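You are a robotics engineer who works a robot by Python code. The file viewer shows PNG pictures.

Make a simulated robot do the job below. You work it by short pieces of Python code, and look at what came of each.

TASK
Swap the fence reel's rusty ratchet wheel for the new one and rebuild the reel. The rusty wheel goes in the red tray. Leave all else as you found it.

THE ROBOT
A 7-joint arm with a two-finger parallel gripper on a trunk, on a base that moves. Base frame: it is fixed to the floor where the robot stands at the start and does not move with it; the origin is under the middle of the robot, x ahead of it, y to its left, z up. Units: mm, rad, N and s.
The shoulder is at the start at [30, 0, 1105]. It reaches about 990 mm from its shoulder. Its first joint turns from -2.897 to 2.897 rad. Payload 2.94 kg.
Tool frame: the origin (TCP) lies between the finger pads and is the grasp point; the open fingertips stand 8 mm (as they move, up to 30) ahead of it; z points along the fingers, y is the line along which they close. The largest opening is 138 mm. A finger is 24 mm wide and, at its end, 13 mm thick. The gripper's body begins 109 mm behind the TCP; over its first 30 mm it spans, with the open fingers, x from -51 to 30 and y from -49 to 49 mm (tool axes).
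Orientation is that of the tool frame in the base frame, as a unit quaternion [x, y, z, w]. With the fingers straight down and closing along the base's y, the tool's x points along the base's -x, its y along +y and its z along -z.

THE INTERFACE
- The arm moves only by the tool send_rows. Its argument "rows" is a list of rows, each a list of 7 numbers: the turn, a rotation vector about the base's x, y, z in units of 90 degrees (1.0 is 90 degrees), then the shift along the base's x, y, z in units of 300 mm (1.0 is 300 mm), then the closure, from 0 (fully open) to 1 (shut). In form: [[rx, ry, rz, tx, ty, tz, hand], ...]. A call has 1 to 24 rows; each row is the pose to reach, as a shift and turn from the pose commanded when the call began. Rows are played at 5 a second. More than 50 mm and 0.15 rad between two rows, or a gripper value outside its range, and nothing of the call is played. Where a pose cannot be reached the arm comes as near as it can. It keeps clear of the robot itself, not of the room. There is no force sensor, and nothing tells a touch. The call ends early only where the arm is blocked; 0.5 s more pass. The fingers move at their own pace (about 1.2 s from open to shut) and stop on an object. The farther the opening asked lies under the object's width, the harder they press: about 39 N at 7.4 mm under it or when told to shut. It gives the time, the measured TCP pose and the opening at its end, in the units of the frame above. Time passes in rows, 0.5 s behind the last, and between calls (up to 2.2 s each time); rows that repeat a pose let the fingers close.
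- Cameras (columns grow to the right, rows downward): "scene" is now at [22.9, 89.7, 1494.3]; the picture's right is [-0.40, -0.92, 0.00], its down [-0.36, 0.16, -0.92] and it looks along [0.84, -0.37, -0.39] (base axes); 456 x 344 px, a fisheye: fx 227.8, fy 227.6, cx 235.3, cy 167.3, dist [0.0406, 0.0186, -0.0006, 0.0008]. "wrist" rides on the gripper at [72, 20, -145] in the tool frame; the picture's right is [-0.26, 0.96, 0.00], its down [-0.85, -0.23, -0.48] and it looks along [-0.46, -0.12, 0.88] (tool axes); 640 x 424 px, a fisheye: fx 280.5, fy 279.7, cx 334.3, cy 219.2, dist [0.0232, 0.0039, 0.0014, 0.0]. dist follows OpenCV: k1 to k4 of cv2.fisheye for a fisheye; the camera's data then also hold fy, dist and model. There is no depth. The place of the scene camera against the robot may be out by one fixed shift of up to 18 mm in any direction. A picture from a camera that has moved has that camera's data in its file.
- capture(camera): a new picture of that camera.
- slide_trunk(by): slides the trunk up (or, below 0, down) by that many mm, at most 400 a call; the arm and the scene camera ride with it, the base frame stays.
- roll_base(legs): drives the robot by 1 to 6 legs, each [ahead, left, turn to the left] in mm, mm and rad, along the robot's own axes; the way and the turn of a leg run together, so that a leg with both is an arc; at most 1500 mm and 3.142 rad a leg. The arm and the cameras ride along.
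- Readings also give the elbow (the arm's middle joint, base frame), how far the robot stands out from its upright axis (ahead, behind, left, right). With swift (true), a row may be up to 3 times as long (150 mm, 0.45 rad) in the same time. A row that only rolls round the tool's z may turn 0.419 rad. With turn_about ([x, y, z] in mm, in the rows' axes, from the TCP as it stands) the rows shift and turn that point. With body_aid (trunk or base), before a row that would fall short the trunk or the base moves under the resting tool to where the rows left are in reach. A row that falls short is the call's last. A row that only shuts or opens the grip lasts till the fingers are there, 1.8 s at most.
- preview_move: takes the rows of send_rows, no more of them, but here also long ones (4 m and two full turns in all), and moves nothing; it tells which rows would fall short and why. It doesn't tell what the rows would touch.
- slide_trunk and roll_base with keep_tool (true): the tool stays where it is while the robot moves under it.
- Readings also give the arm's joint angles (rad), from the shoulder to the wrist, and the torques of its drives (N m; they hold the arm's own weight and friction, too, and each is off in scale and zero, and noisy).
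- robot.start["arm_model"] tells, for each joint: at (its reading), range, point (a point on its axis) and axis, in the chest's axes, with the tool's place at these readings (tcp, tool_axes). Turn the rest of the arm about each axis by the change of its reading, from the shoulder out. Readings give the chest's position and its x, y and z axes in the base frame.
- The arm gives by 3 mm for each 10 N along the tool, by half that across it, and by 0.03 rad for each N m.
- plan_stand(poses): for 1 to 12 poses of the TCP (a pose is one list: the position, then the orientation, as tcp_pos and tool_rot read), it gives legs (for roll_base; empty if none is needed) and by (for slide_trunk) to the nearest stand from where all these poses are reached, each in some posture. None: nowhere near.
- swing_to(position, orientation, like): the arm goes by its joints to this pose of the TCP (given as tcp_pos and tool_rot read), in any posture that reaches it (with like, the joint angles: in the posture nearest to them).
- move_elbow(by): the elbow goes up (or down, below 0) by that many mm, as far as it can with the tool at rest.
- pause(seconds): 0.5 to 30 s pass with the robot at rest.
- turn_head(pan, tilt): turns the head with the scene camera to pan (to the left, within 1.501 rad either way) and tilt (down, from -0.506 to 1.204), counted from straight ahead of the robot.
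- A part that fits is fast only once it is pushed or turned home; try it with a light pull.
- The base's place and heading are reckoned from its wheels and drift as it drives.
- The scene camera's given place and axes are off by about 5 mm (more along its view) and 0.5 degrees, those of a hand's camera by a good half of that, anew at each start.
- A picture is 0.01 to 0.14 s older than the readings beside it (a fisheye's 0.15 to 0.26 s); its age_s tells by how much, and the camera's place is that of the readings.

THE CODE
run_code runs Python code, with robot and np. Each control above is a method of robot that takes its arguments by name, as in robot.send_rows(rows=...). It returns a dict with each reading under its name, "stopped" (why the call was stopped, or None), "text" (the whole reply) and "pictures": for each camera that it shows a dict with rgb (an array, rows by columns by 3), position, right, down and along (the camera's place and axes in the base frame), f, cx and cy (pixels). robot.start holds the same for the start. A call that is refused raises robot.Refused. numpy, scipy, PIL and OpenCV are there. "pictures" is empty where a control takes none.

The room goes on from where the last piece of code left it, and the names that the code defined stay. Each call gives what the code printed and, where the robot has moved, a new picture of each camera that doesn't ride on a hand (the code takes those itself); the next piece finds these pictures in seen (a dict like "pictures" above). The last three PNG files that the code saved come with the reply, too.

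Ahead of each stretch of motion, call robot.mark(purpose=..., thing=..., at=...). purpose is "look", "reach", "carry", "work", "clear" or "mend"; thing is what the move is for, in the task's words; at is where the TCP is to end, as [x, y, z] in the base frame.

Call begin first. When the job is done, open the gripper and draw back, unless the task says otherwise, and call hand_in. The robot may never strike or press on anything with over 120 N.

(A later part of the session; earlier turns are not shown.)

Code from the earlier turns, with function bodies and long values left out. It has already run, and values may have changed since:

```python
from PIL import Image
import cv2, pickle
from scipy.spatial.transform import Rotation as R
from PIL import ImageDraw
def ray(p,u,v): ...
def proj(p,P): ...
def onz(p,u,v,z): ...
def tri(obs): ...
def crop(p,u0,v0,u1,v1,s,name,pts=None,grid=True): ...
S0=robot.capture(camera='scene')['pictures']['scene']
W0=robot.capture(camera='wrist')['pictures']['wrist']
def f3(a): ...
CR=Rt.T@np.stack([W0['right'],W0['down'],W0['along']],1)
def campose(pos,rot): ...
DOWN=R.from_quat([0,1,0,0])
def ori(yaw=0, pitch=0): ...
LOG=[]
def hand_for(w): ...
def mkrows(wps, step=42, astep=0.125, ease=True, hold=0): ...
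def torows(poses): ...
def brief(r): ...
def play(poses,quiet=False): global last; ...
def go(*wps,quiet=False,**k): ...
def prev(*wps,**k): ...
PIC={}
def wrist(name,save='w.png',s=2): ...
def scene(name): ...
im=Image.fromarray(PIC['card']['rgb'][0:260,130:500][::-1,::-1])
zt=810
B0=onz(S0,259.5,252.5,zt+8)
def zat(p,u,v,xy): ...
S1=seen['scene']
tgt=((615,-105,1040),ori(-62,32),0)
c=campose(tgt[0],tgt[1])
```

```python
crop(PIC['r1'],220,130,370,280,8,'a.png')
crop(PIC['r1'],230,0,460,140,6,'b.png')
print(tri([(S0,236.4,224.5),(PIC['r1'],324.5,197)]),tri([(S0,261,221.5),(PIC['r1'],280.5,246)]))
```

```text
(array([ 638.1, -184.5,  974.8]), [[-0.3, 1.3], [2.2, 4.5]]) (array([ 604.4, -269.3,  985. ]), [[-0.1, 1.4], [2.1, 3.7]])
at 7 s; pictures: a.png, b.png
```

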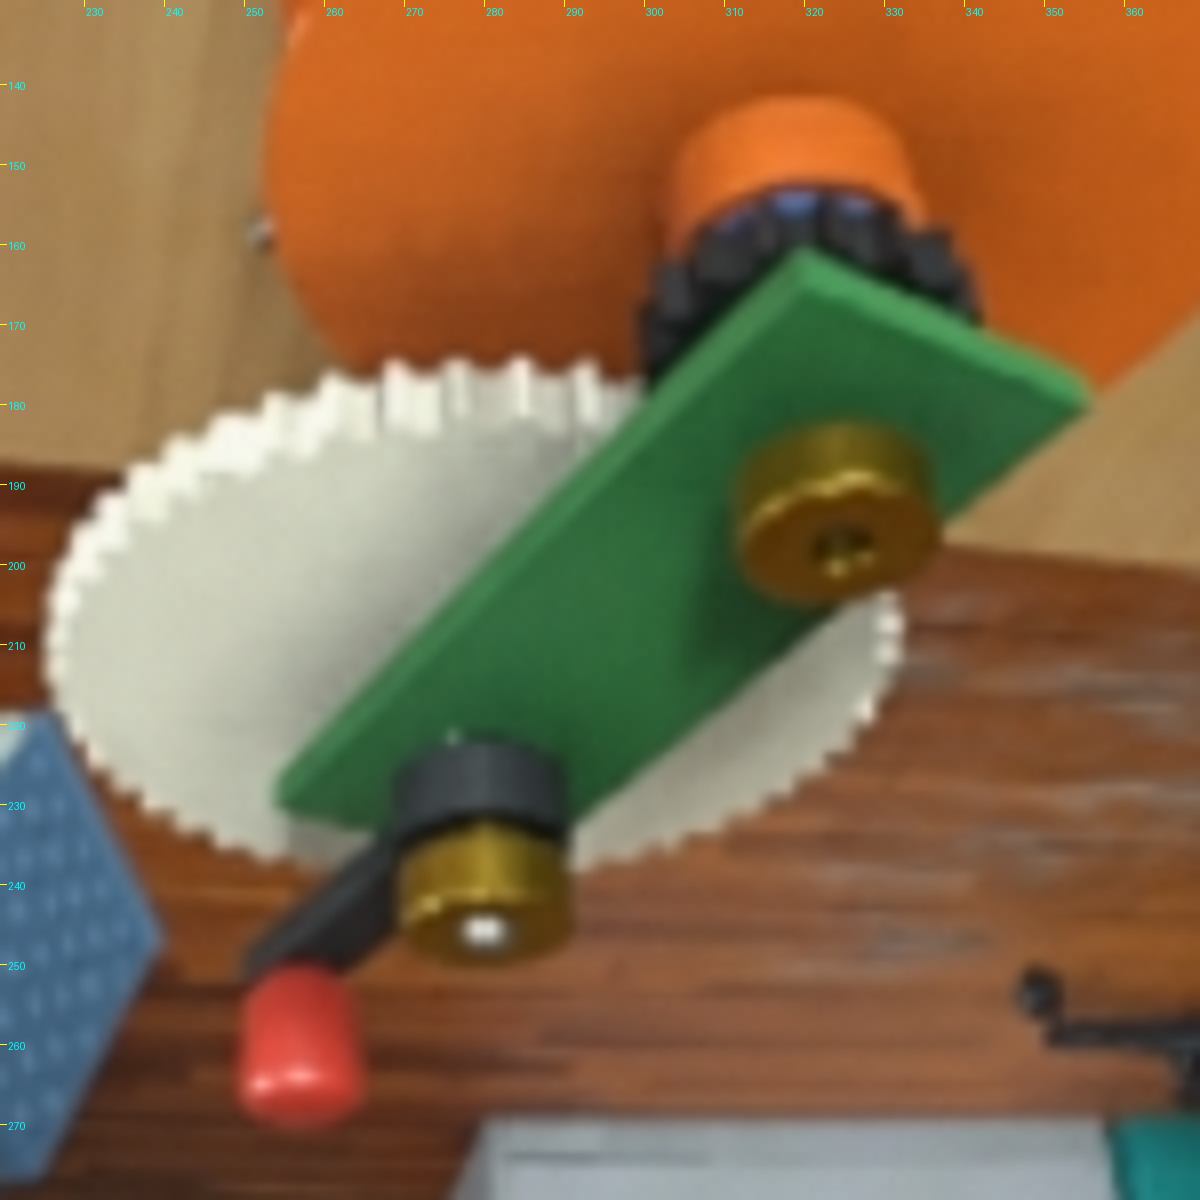

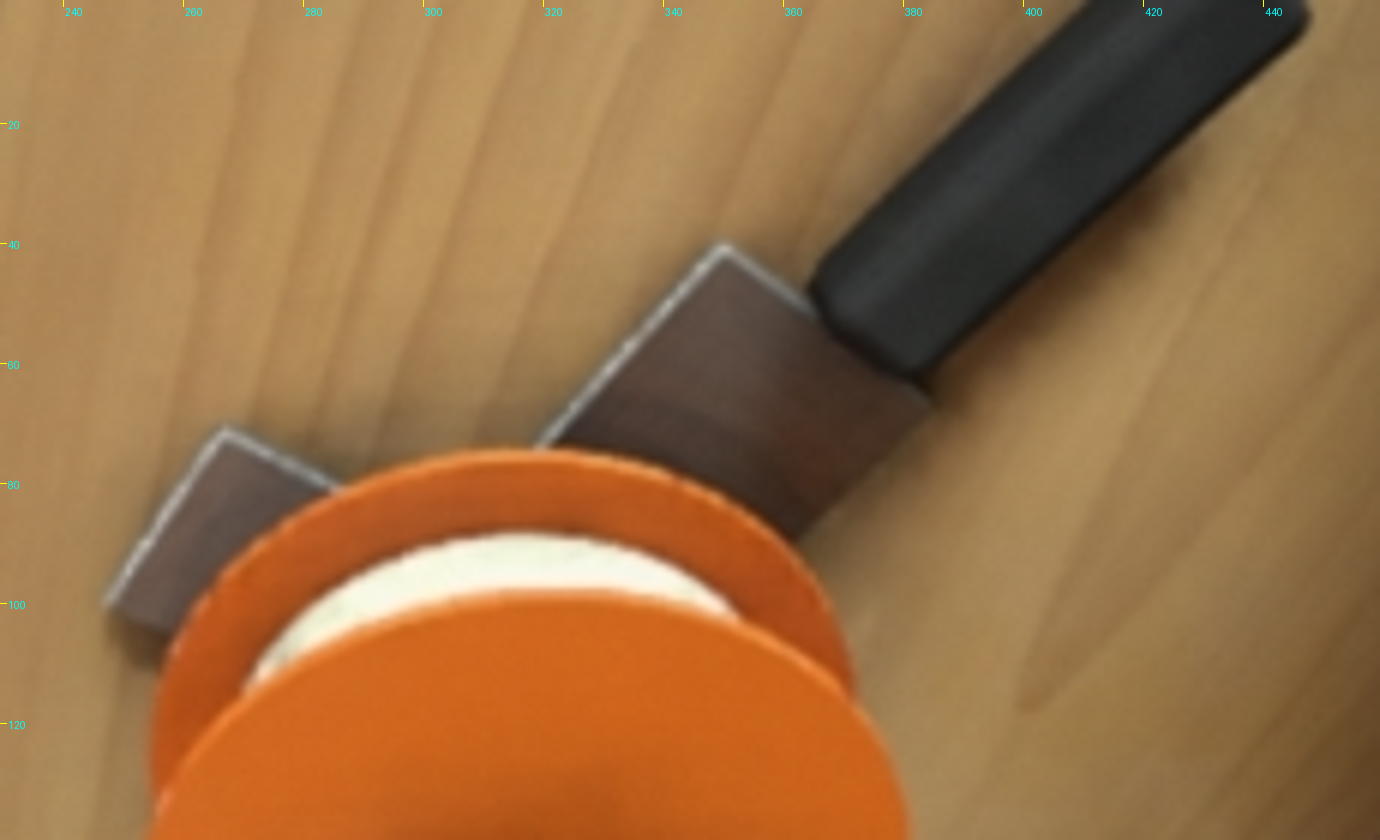

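```python
robot.mark(purpose='reach',thing='brass collar on the spool post',at=[640,-186,1050])
go(((640,-186,1050),ori(-113.5,0),0.65))
p=wrist('r2')
```

```text
t 9.7 tcp [640.5, -186.8, 1049.5] err [ 0.5 -0.8 -0.5] rerr [-0.002 -0.001 -0.003] w 48.1 stop None 
   q [0.346, 0.822, 0.113, 0.859, -0.086, 1.463, 1.723] tau [0.48, -22.88, 0.1, -8.56, 0.04, 0.13, -0.01] chest [-0.4, -0.1, 1104.9]
at 10 s; pictures: scene, w.png
```

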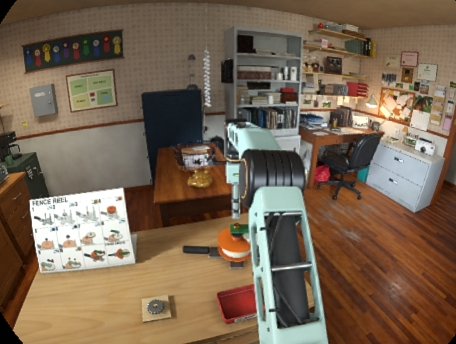

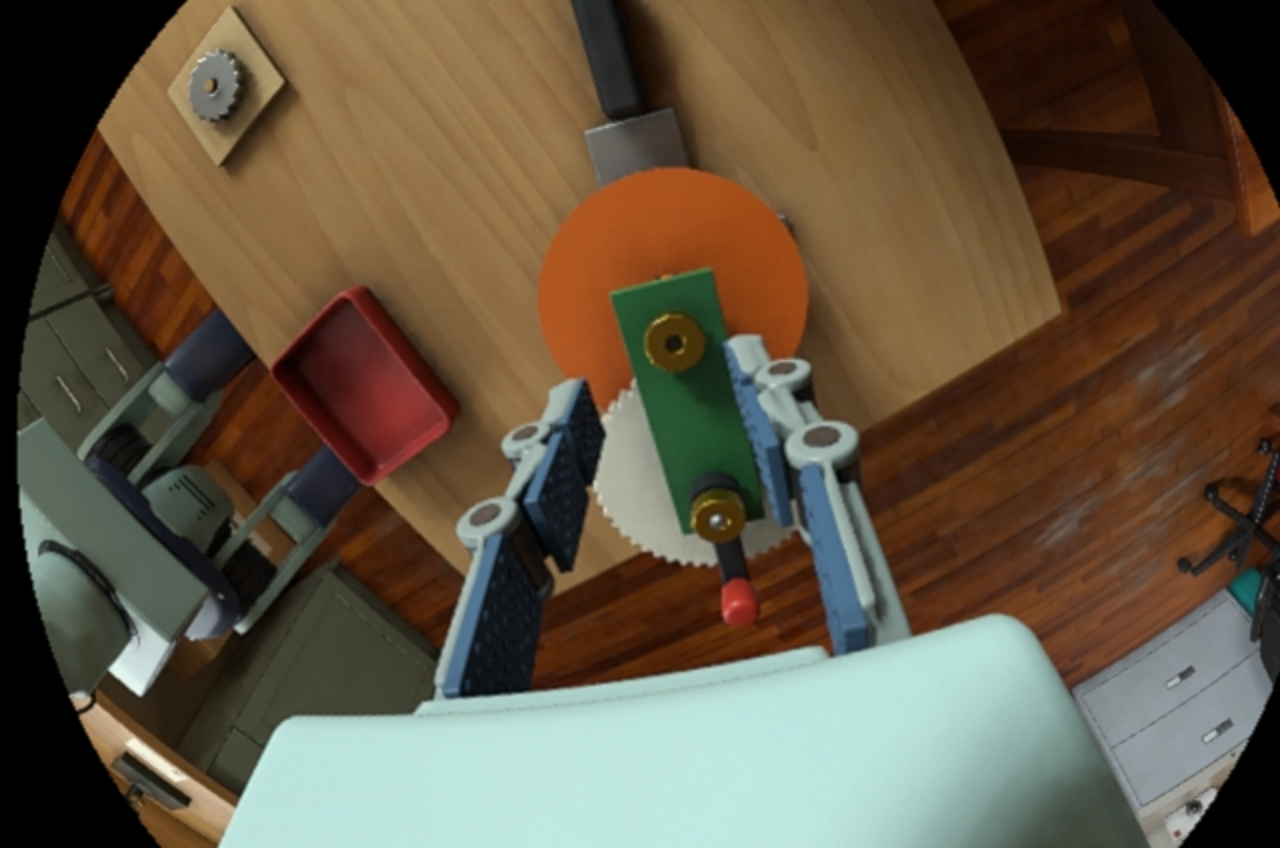

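```python
crop(PIC['r2'],270,120,410,240,9,'a.png')
crop(PIC['r2'],290,210,410,320,9,'b.png')
crop(PIC['r2'],70,0,360,110,5,'c.png')
```

```text
at 10 s; pictures: a.png, b.png, c.png
```

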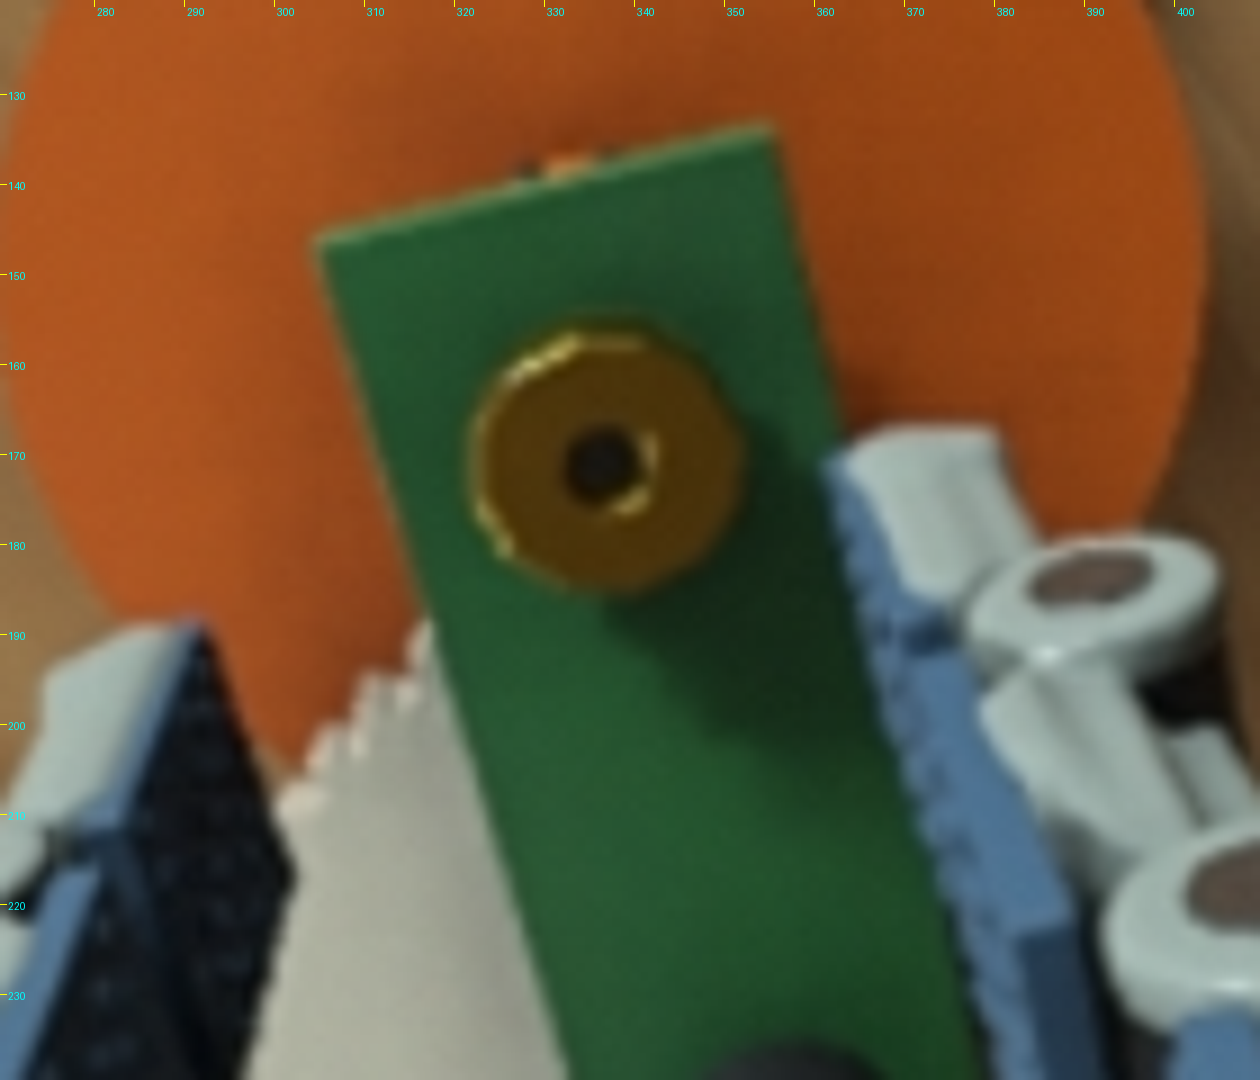

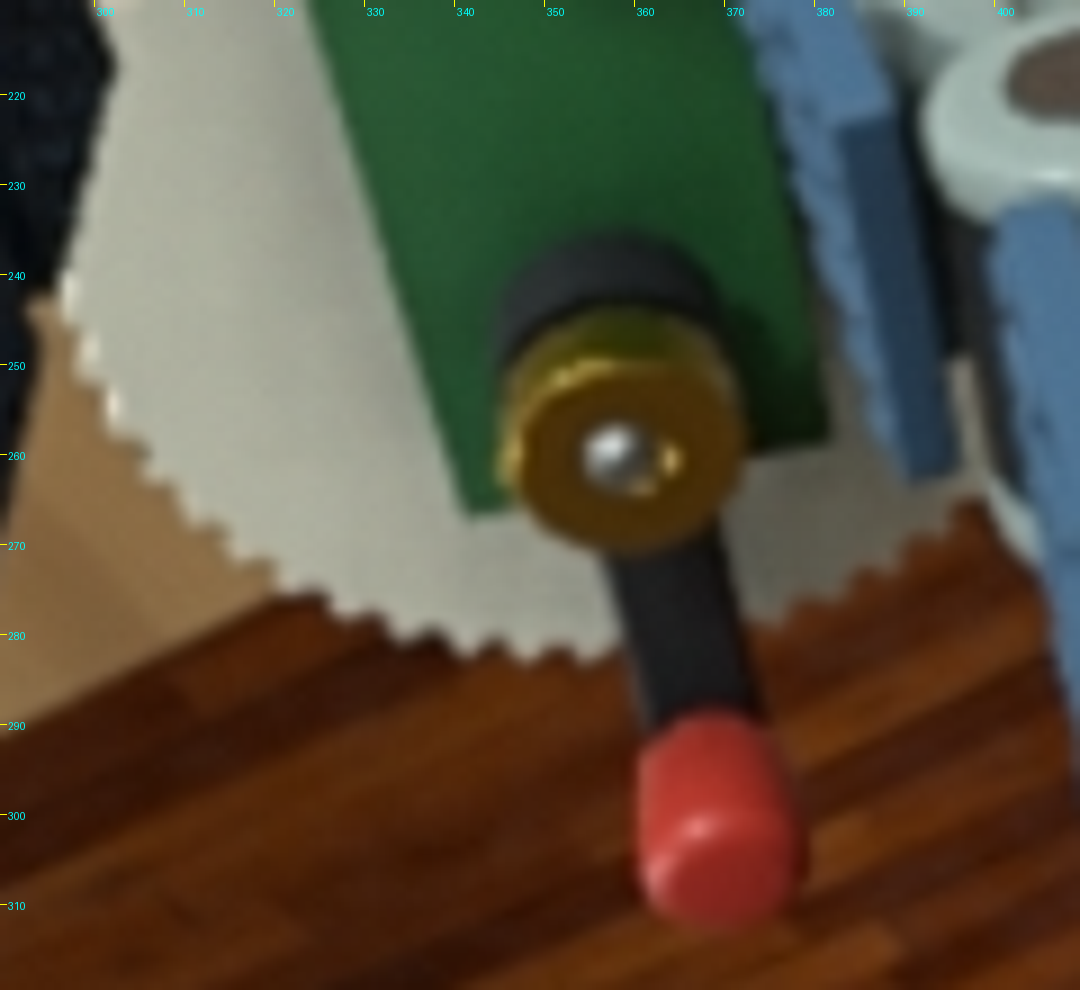

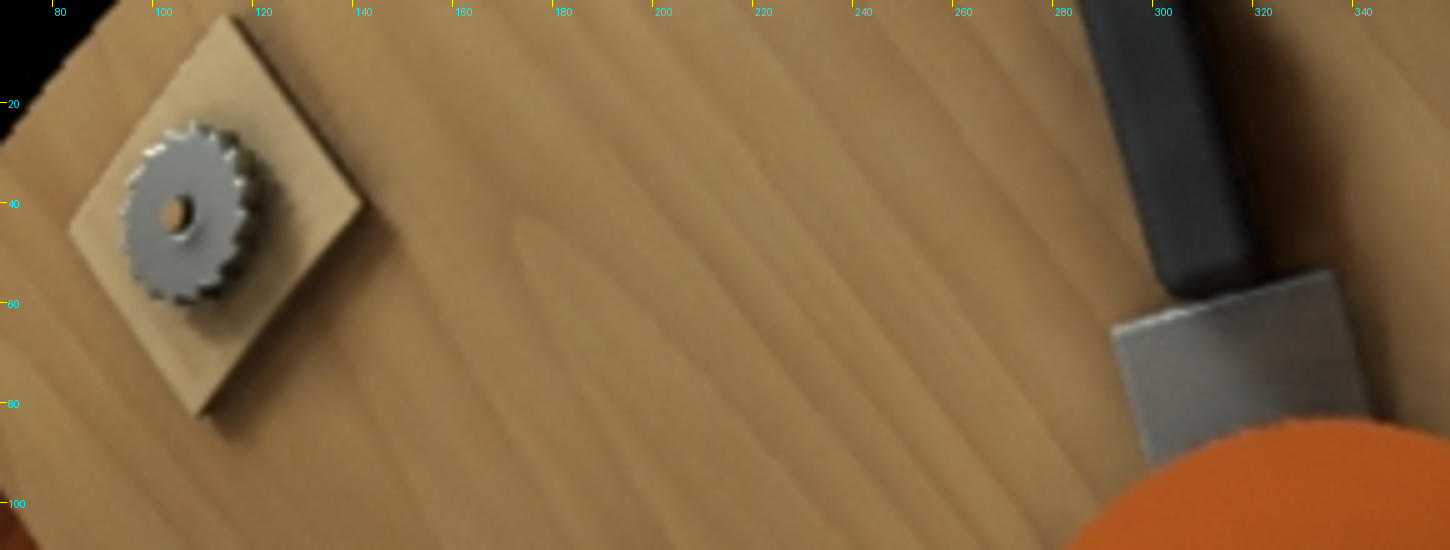

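```python
r1,r2=PIC['r1'],PIC['r2']
W0['tcp']=np.array(robot.start['tcp_pos']);W0['rot']=DOWN
OBS={'capA':[('r1',324.7,197.2),('r2',336.9,171.0)],'capB':[('r1',280.3,245.0),('r2',358.9,260.0)],
'br1':[('r1',319.8,164.7),('r2',304.4,146.6)],'br2':[('r1',355.8,180.4),('r2',355.6,133.6)],'br3':[('r1',253.8,230.3),('r2',341.5,267.2)],
'knob':[('r1',257.3,266.7),('r2',370,307)],'pl1':[('r1',349.8,40.2),('r2',291.8,65.5)],'pl2':[('r1',385,66.5),('r2',336,53.5)],
'tFR':[('r1',402,203.5),('r2',530,157)],'tNR':[('r1',111.5,180),('W0',243.5,184)],'peg':[('W0',566.5,217),('r2',104.3,42.5)],
'blk1':[('W0',547.5,193.8),('r2',108.7,82.5)],'blk2':[('W0',583,187.8),('r2',83.3,45.5)],'blk3':[('W0',573.5,230),('r2',114.7,2.5)],
'foot1':[('r1',267,70.7),('W0',417,290.5)],'foot2':[('r1',247,99.8),('W0',389.7,288.2)]}
for k,o in OBS.items(): print(k,tri([(PIC[n],u,v) for n,u,v in o]))
for n in ['W0','card','r1','r2']:
    p=PIC[n];print(n,p['rot'].inv().apply(p['position']-p['tcp']).round(2),(R.from_matrix(p['rot'].inv().as_matrix()@np.stack([p['right'],p['down'],p['along']],1))*R.from_matrix(CR).inv()).as_rotvec().round(4))
TC=campose(np.zeros(3),R.identity())
def on_plane(p,u,v,ax,val):
    d=ray(p,u,v);return (p['position']+d*(val-p['position'][ax])/d[ax]).round(1)
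print(on_plane(TC,292,188.5,0,12),on_plane(TC,302.5,216.5,0,-12),on_plane(TC,360.7,170.3,0,12))
print(on_plane(TC,292,188.5,1,-24),on_plane(TC,302.5,216.5,1,-24))
crop(r1,170,200,260,290,8,'a.png');crop(r1,425,150,515,240,8,'b.png')
```

```text
capA (array([ 640.4, -192.6,  963. ]), [[0.8, -0.5], [-0.4, 1.1]])
capB (array([ 603.5, -272.6,  976.2]), [[0.8, -0.7], [-0.5, 1.3]])
br1 (array([ 629.6, -160.1,  949.4]), [[1.0, -0.6], [-0.4, 1.2]])
br2 (array([ 672.1, -179.2,  949.7]), [[1.0, -0.5], [-0.4, 1.2]])
br3 (array([ 572.3, -286.4,  948.8]), [[0.8, -0.7], [-0.5, 1.1]])
knob (array([ 577.1, -329.7,  980.7]), [[0.6, -0.6], [-0.4, 0.9]])
pl1 (array([658.3, -82.9, 826.7]), [[0.9, -0.4], [-0.2, 0.8]])
pl2 (array([ 710.1, -106.1,  826.4]), [[0.6, -0.2], [-0.2, 0.6]])
tFR (array([ 874.5, -393.3,  822.2]), [[-0.2, 0.0], [0.0, -0.2]])
tNR (array([ 310.8, -349.8,  819.5]), [[-0.3, -0.5], [-0.4, 0.6]])
peg (array([490.6, 153.7, 835.4]), [[0.8, 0.0], [0.9, 0.3]])
blk1 (array([442.8, 113.8, 820.6]), [[1.0, -0.0], [1.1, 0.4]])
blk2 (array([450.3, 201.8, 821.4]), [[0.9, 0.0], [0.9, 0.3]])
blk3 (array([538.5, 194.5, 821.3]), [[0.5, 0.0], [0.6, 0.3]])
foot1 (array([ 573.8, -139.3,  820.1]), [[-0.4, -0.9], [-0.4, 0.5]])
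foot2 (array([ 553.5, -185.3,  818.7]), [[-0.2, -0.3], [-0.1, 0.2]])
W0 [  73.    18.  -142.9] [0. 0. 0.]
card [  74.56   18.28 -145.16] [-0.0041  0.0006 -0.0003]
r1 [  72.7    20.23 -143.42] [-0.0001  0.0016  0.    ]
r2 [  70.55   20.56 -143.54] [-0.001   0.0025 -0.0014]
[ 12.  -28.1  31. ] [-12.  -28.8  34.7] [12.  19.3 32.2]
[ 17.4 -24.   15.6] [ -3.3 -24.   16.4]
at 10 s; pictures: a.png, b.png
```

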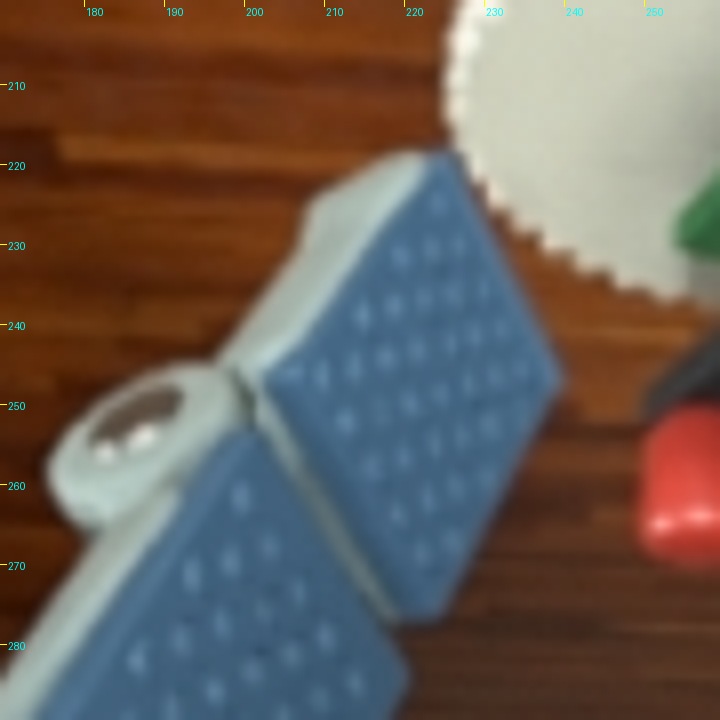

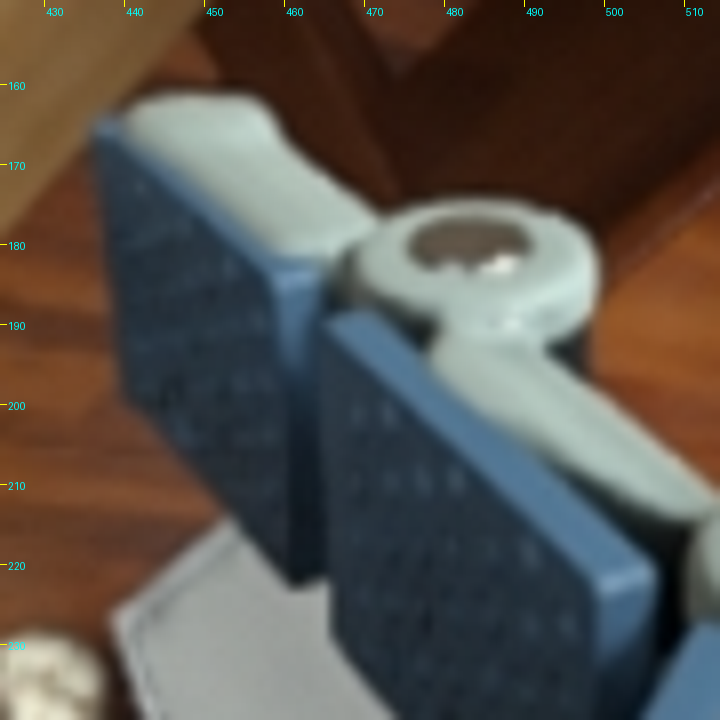

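```python
r=robot.capture(camera='wrist'); print(r['text']); print(r.keys()); print(r['pictures']['wrist']['position'],r2['position'],r2['tcp'])
print(last['text'])
from scipy.optimize import least_squares
am=robot.start['arm_model']
def fk(q,chest):
    T=np.eye(4)
    for i in range(7):
        a=np.array(am['axis'][i]);a=a/np.linalg.norm(a);pt=np.array(am['point'][i]);Rm=R.from_rotvec(a*(q[i]-am['at'][i])).as_matrix()
        M=np.eye(4);M[:3,:3]=Rm;M[:3,3]=pt-Rm@pt;T=T@M
    return T[:3,:3]@np.array(am['tcp'])+T[:3,3]+chest, R.from_matrix(T[:3,:3]@np.array(am['tool_axes']).T)
for l in LOG:
    p_,r_=fk(l['joint angles'],np.array(l['chest position']));print(p_.round(1),l['tcp_pos'],l['robot x, y, heading'])
for n in ['W0','card','r1','r2']:
    p=PIC[n];M=np.stack([p['right'],p['down'],p['along']],1)@CR.T; print(n,(p['position']-M@np.array([72,20,-145])).round(1),p['tcp'])
```

```text
taken
dict_keys(['stopped', 'text', 'taken', 'pictures'])
[ 687.5 -130.2 1193. ] [ 687.5 -130.2 1193. ] [ 640.5 -186.8 1049.5]
time_s: 9.7
tcp_pos: [640.5, -186.8, 1049.5]
tool_rot: [0.837, 0.547, 0.0, 0.001]
grip_width: 48.1
joint angles: [0.346, 0.822, 0.113, 0.859, -0.086, 1.463, 1.723]
joint torques: [0.48, -22.88, 0.1, -8.56, 0.04, 0.13, -0.01]
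elbow: [302.1, -94.3, 1323.4]
joints allow a turn about the tool's z of: [1.396, -5.061]
trunk travel left (down, up): [-325.0, 129.0]
robot x, y, heading: [1.3, 1.1, -0.001]
stands out: [710.0, 283.0, 283.0, 283.0]
chest position: [-0.4, -0.1, 1104.9]
chest axes: [[1.0, 0.0, -0.0001], [0.0, 1.0, 0.0], [0.0001, 0.0, 1.0]]
head pan, tilt: [-0.415, 0.401]
[ 662.7  398.7 1124.6] [662.7, 399.8, 1125.0] [1.3, 1.1, -0.001]
[ 613.8 -105.2 1039.9] [613.9, -105.2, 1041.6] [1.3, 1.1, -0.001]
[ 639.9 -187.7 1049.8] [640.5, -186.8, 1049.5] [1.3, 1.1, -0.001]
W0 [ 283.8 -211.2 1027.8] [ 284.8 -209.2 1029.9]
card [ 661.2  398.4 1122.9] [ 662.7  399.8 1125. ]
r1 [ 614.2 -105.2 1039.7] [ 613.9 -105.2 1041.6]
r2 [ 640.8 -188.2 1047.8] [ 640.5 -186.8 1049.5]
at 10 s; pictures: none, as the robot has not moved
```

```python
NOM=np.array([72,20,-145.]);CRr=R.from_matrix(CR)
def mkcam(tp,tr,x):
    M=(tr*CRr*R.from_rotvec(x[3:6])).as_matrix();p=dict(f=280.5,fy=279.7,cx=334.3,cy=219.2,dist=W0['dist'])
    p.update(position=tp+tr.apply(NOM+x[:3]),right=M[:,0],down=M[:,1],along=M[:,2]);return p
def toolof(p):
    # tool pose: rotation from the camera data, position averaged from readings
    Rm=R.from_matrix(np.stack([p['right'],p['down'],p['along']],1))*CRr.inv()
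    return p['tcp'],Rm
FING=[(138,-1,1,226,218.5),(138,-1,-1,240.3,247),(138,1,1,436.2,165.2),(138,1,-1,439.3,199),(48.1,-1,1,292,188.5),(48.1,-1,-1,302.5,216.5),(48.1,1,1,360.7,170.3)]
def bundle(OBS,verbose=True,sp=0.8):
    names=sorted({n for o in OBS.values() for n,_,_ in o});keys=list(OBS)
    X0=np.array([tri([(PIC[n],u,v) for n,u,v in OBS[k]])[0] for k in keys])
    def unpack(z): return z[:6],z[6:9],z[9:9+6*len(names)].reshape(-1,6),z[9+6*len(names):].reshape(-1,3)
    def cams(z):
        x,f,d,X=unpack(z);C={}
        for i,n in enumerate(names):
            tp,tr=toolof(PIC[n]);C[n]=mkcam(tp+d[i,:3],R.from_rotvec(d[i,3:])*tr,x)
        return C
    def res(z):
        x,f,d,X=unpack(z);C=cams(z);o=[x[:3]/2.5,x[3:]/0.005,(d[:,:3]/sp).ravel(),(d[:,3:]/0.002).ravel(),[(f[0]-11.5)/1,(f[1]-8)/0.7,(f[2]-28)/4]]
        for j,k in enumerate(keys):
            for n,u,v in OBS[k]: o.append((proj(C[n],X[j])-[u,v])/0.5)
        T=mkcam(np.zeros(3),R.identity(),x)
        for w,sy,sx,u,v in FING: o.append((proj(T,[sx*f[0],sy*w/2,f[1] if w>100 else f[2]])-[u,v])/0.6)
        return np.concatenate(o)
    z0=np.r_[np.zeros(6),11.5,8,28,np.zeros(6*len(names)),X0.ravel()]
    s=least_squares(res,z0,x_scale='jac');x,f,d,X=unpack(s.x)
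    if verbose:
        print('cost',s.cost,'mount',x.round(4),'finger',f.round(2));
        for i,n in enumerate(names):print(n,d[i].round(3))
        for j,k in enumerate(keys):print(k,X[j].round(1))
        print((s.fun[-2*len(FING):]*.6).round(1))
    return x,cams(s.x),dict(zip(keys,X))
MX,CAM,PT=bundle(OBS)
```

```text
cost 10.98296722163177 mount [ 1.7604e+00  2.6000e+00 -3.1076e+00  3.0000e-04 -2.0000e-04  3.1000e-03] finger [11.6   7.98 29.78]
W0 [ 0.177 -0.166  0.224 -0.    -0.    -0.   ]
r1 [ 0.792  0.735 -0.836  0.001  0.    -0.001]
r2 [-0.969 -0.569  0.612 -0.    -0.     0.002]
capA [ 642.2 -192.1  963.1]
capB [ 604.4 -273.9  976.2]
br1 [ 631.2 -158.9  949.4]
br2 [ 674.5 -178.5  949.5]
br3 [ 572.5 -287.9  948.3]
knob [ 577.2 -332.3  980.8]
pl1 [660.8 -80.2 824.9]
pl2 [ 713.5 -104.   824.5]
tFR [ 882.  -399.4  817.8]
tNR [ 310.7 -346.7  819.6]
peg [492.  157.5 839.6]
blk1 [444.  117.6 824.7]
blk2 [451.6 205.8 825.7]
blk3 [540.2 198.3 825.4]
foot1 [ 576.  -134.8  822.9]
foot2 [ 555.4 -180.8  821. ]
[-0.4 -0.1 -0.6 -0.4 -0.5  0.   0.4 -0.   0.5 -0.3  0.5  0.4  0.1  0.2]
at 10 s; pictures: none, as the robot has not moved
```

```python
def ortho(p,z,x0,x1,y0,y1,s):
    xs=np.arange(x1,x0,-1/s);ys=np.arange(y1,y0,-1/s);Y,X=np.meshgrid(ys,xs)
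    uv=proj(p,np.c_[X.ravel(),Y.ravel(),np.full(X.size,z)]).reshape(X.shape+(2,)).astype(np.float32)
    return cv2.remap(p['rgb'],uv[...,0],uv[...,1],cv2.INTER_CUBIC)
def cam(n):
    if n in CAM: c=dict(CAM[n])
    else:
        tp,tr=toolof(PIC[n]);c=mkcam(tp,tr,MX)
    c['rgb']=PIC[n]['rgb'];return c
ims=[]
for n in ['W0','r2']:
    im=Image.fromarray(ortho(cam(n),818,280,900,-420,480,1));d=ImageDraw.Draw(im)
    for x in range(300,900,100): d.line([0,900-x,900,900-x],fill='cyan');d.text((2,900-x),str(x),fill='white')
    for y in range(-400,480,100): d.line([480-y,0,480-y,620],fill='cyan');d.text((480-y,2),str(y),fill='white')
    ims.append(np.array(im))
Image.fromarray(np.vstack(ims)).save('a.png')
for nm,o in dict(trayFR=[('r1',164,102),('W0',392,249)],trayFR2=[('r2',229,205),('W0',392,249)],trayNR=[('r2',185,243),('W0',385,175)],trayNL=[('r2',136,185),('W0',470,165)]).items():
    print(nm,tri([(cam(n),u,v) for n,u,v in o]))
print(onz(cam('r2'),181,143,858))
```

```text
trayFR (array([ 455.5, -167.1,  847. ]), [[-0.5, -0.7], [-0.5, 0.6]])
trayFR2 (array([ 461.4, -165.1,  837.7]), [[0.3, 0.3], [0.4, -0.1]])
trayNR (array([ 343.8, -156.8,  839. ]), [[-0.8, -0.6], [-1.3, 0.5]])
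trayNL (array([358.2, -33.2, 836.4]), [[1.1, 0.5], [1.4, -0.3]])
[488.1285881 -53.637277  858.       ]
at 10 s; pictures: a.png
```

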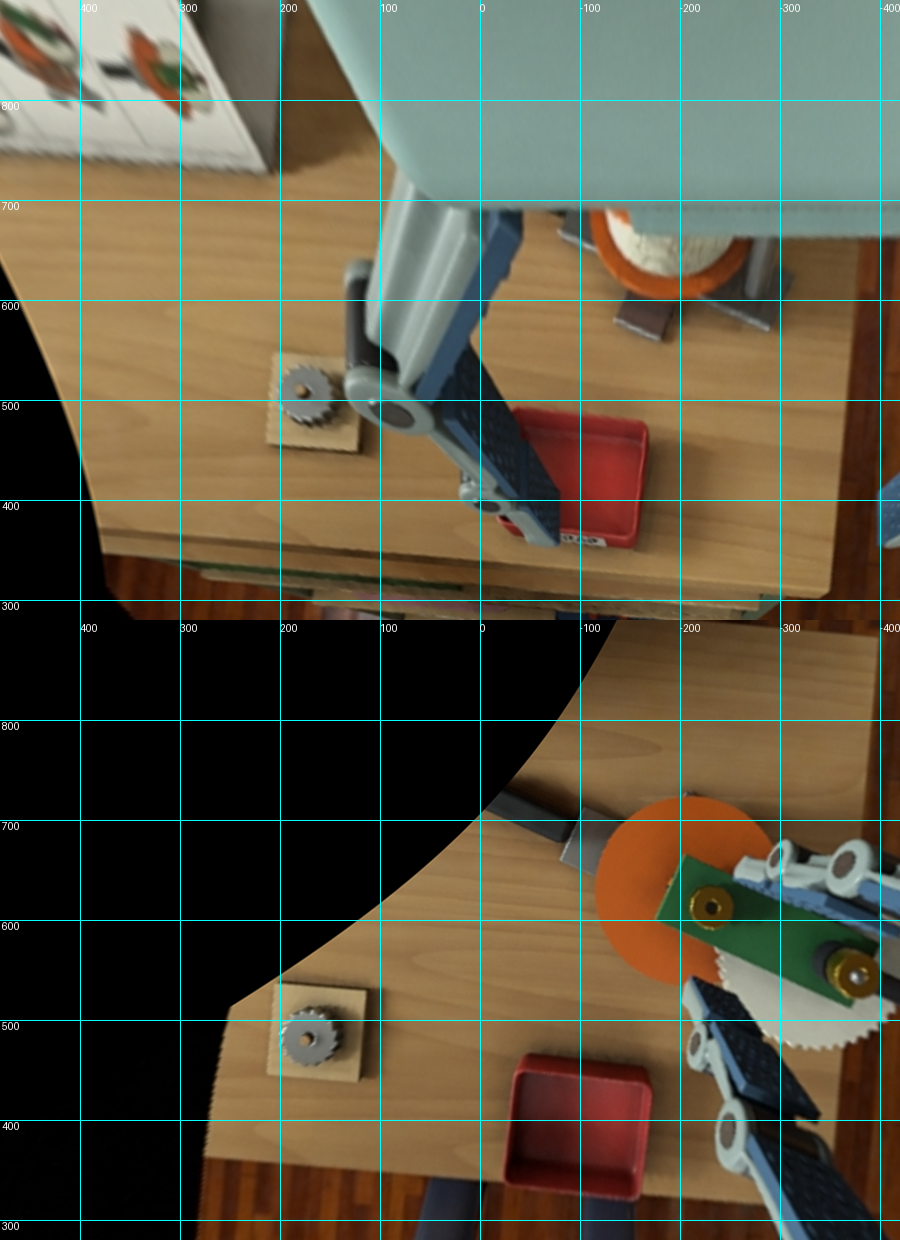

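```python
YAW=-114.6;QV=ori(YAW,0)
AV=QV.apply([1,0,0]);BV=QV.apply([0,1,0]);print(AV,BV)
robot.mark(purpose='reach',thing='brass collar on the spool post',at=[642,-192,982.5])
go(((642.3,-191.6,1005),QV,0.68),((642.3,-191.6,982.5),QV,0.68),step=25)
p=wrist('gA',save=None)
def circ(c,r,n=24): 
    t=np.linspace(0,2*np.pi,n,endpoint=False);return np.array(c)+np.c_[r*np.cos(t),r*np.sin(t),0*t]
c=cam('gA');crop(p,270,130,400,260,8,'a.png',proj(c,circ(PT['capA'],13)))
```

```text
[0.41628079 0.90923611 0.        ] [ 0.90923611 -0.41628079  0.        ]
t 10.8 tcp [644.1, -192.3, 981.4] err [ 1.8 -0.7 -1.1] rerr [-0.001  0.002  0.   ] w 44.2 stop None 
   q [0.349, 0.869, 0.096, 0.965, -0.077, 1.311, 1.735] tau [0.13, -23.73, -0.11, -8.37, -0.05, -0.07, 0.04] chest [-0.6, -0.1, 1104.9]
at 11 s; pictures: scene, a.png
```

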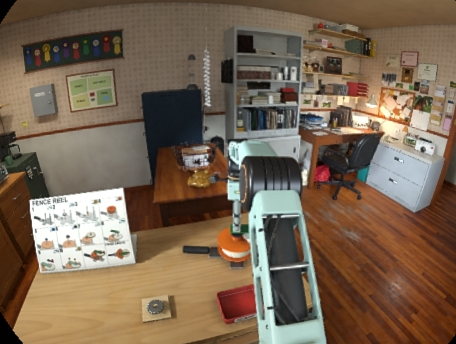

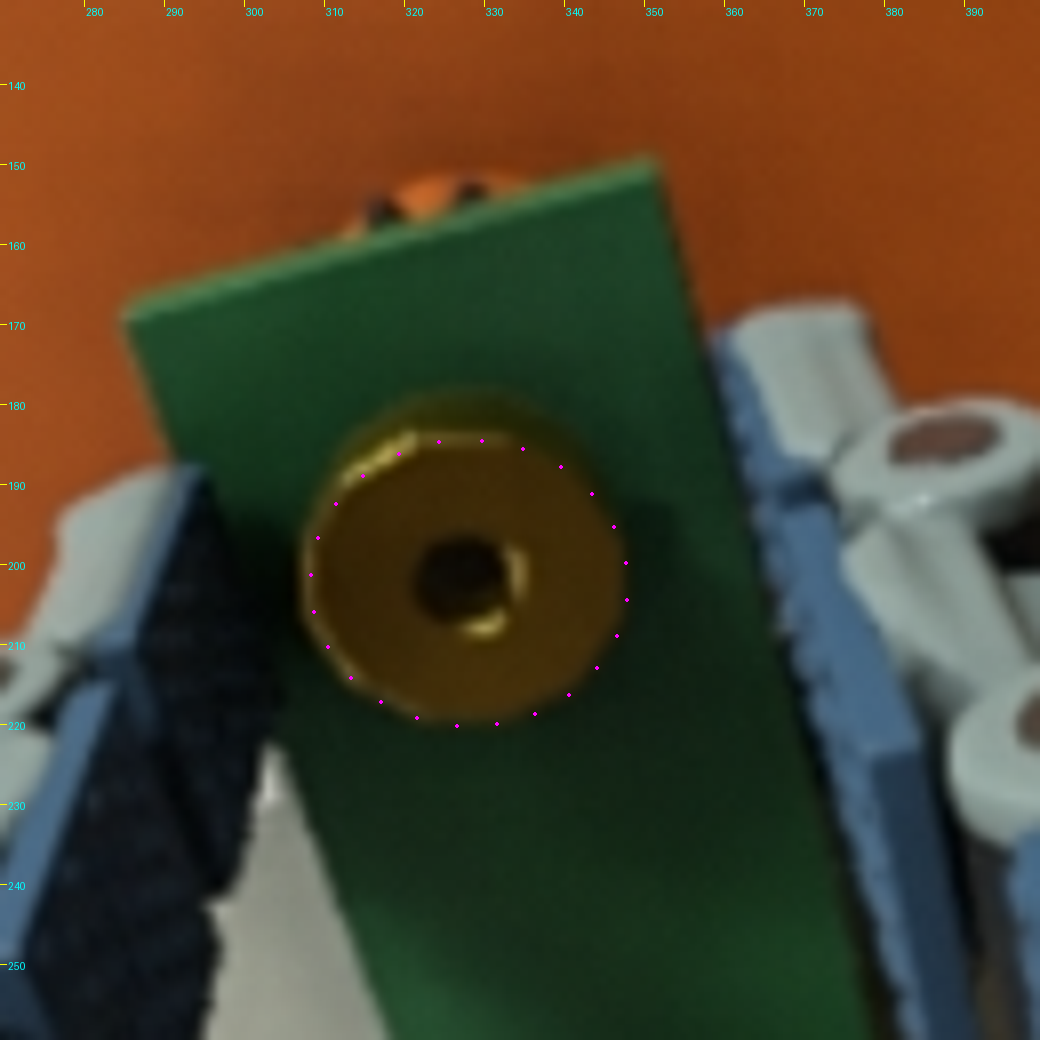

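```python
TC=mkcam(np.zeros(3),R.identity(),MX)
print(on_plane(TC,327.4,201.7,2,18.4))
GR={}
g=np.array([642.3,-191.6,982.5])-1.6*BV
robot.mark(purpose='reach',thing='brass collar on the spool post',at=g.tolist())
play([(g,QV,0.72),(g,QV,0.72),(g,QV,0.9)])
p=wrist('gA2',save=None);crop(p,270,130,400,260,6,'a.png')
GR['capA']=dict(cmd=g.copy(),meas=np.array(last['tcp_pos']),w=last['grip_width'])
robot.mark(purpose='work',thing='brass collar on the spool post',at=(g+[0,0,22]).tolist())
go((g+[0,0,22],QV,0.9),step=4)
p=wrist('gA3',save=None);crop(p,230,90,440,300,5,'b.png')
```

```text
[ 0.3 -2.  18.4]
t 12.0 tcp [641.7, -191.4, 982.2] err [ 0.9 -0.5 -0.3] rerr [ 0.     0.    -0.001] w 26.8 stop None 
   q [0.349, 0.859, 0.096, 0.983, -0.077, 1.302, 1.735] tau [0.7, -23.33, -0.35, -8.18, -0.19, 0.11, -0.02] chest [-0.4, 0.0, 1104.9]
t 14.4 tcp [640.8, -191.1, 1004.1] err [-0.  -0.2 -0.4] rerr [-0.     0.004 -0.003] w 26.8 stop None 
   q [0.365, 0.841, 0.133, 0.951, -0.103, 1.356, 1.747] tau [-0.11, -36.02, 0.75, -16.25, -0.03, 0.05, 0.0] chest [2.5, -0.6, 1104.1]
at 14 s; pictures: scene, a.png, b.png
```

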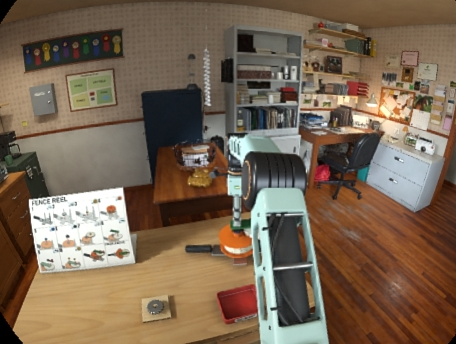

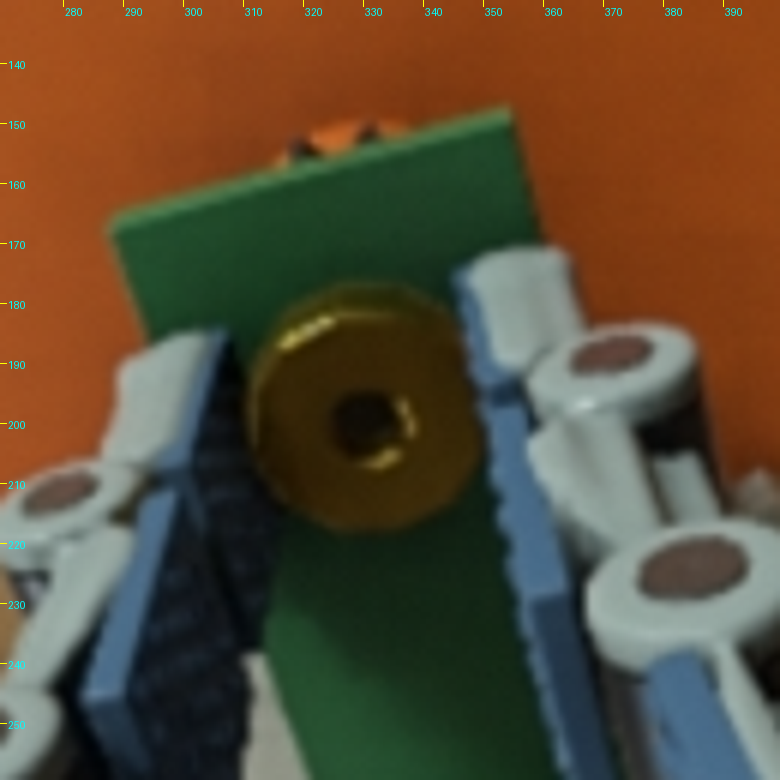

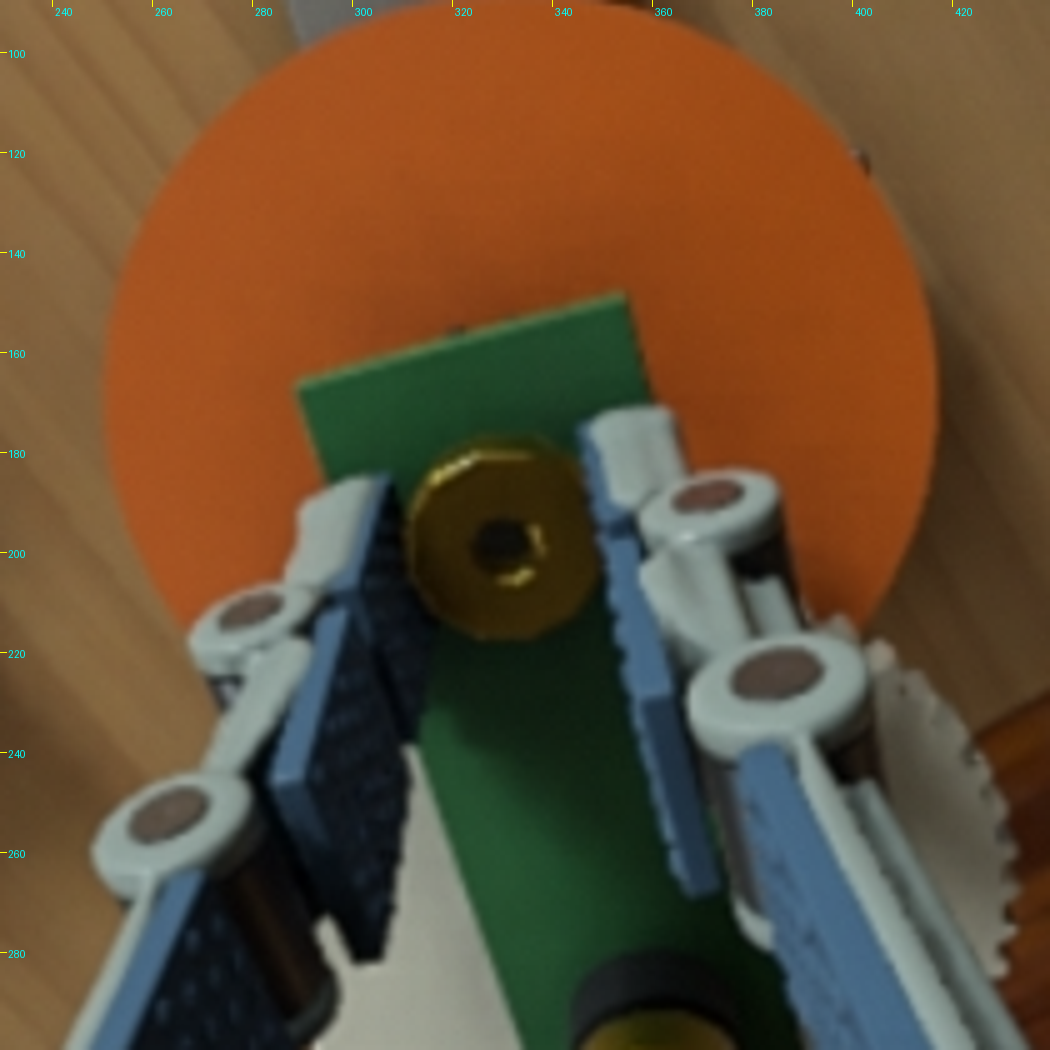

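```python
Image.fromarray(PIC['gA3']['rgb']).resize((1280,848),Image.BICUBIC).save('a.png')
robot.mark(purpose='mend',thing='fence reel',at=g.tolist())
go((g,QV,0.9),step=4)
p=wrist('gA4',save='b.png')
Image.fromarray(np.hstack([PIC['gA2']['rgb'],PIC['gA4']['rgb']])).save('c.png')
```

```text
t 15.9 tcp [641.1, -191.0, 984.4] err [ 0.3 -0.1  1.9] rerr [-0.002  0.006 -0.001] w 26.8 stop None 
   q [0.365, 0.852, 0.127, 0.99, -0.101, 1.307, 1.747] tau [0.44, -33.49, 0.97, -14.89, 0.07, -0.15, -0.05] chest [2.2, -0.4, 1104.2]
at 16 s; pictures: scene, a.png, b.png, c.png
```

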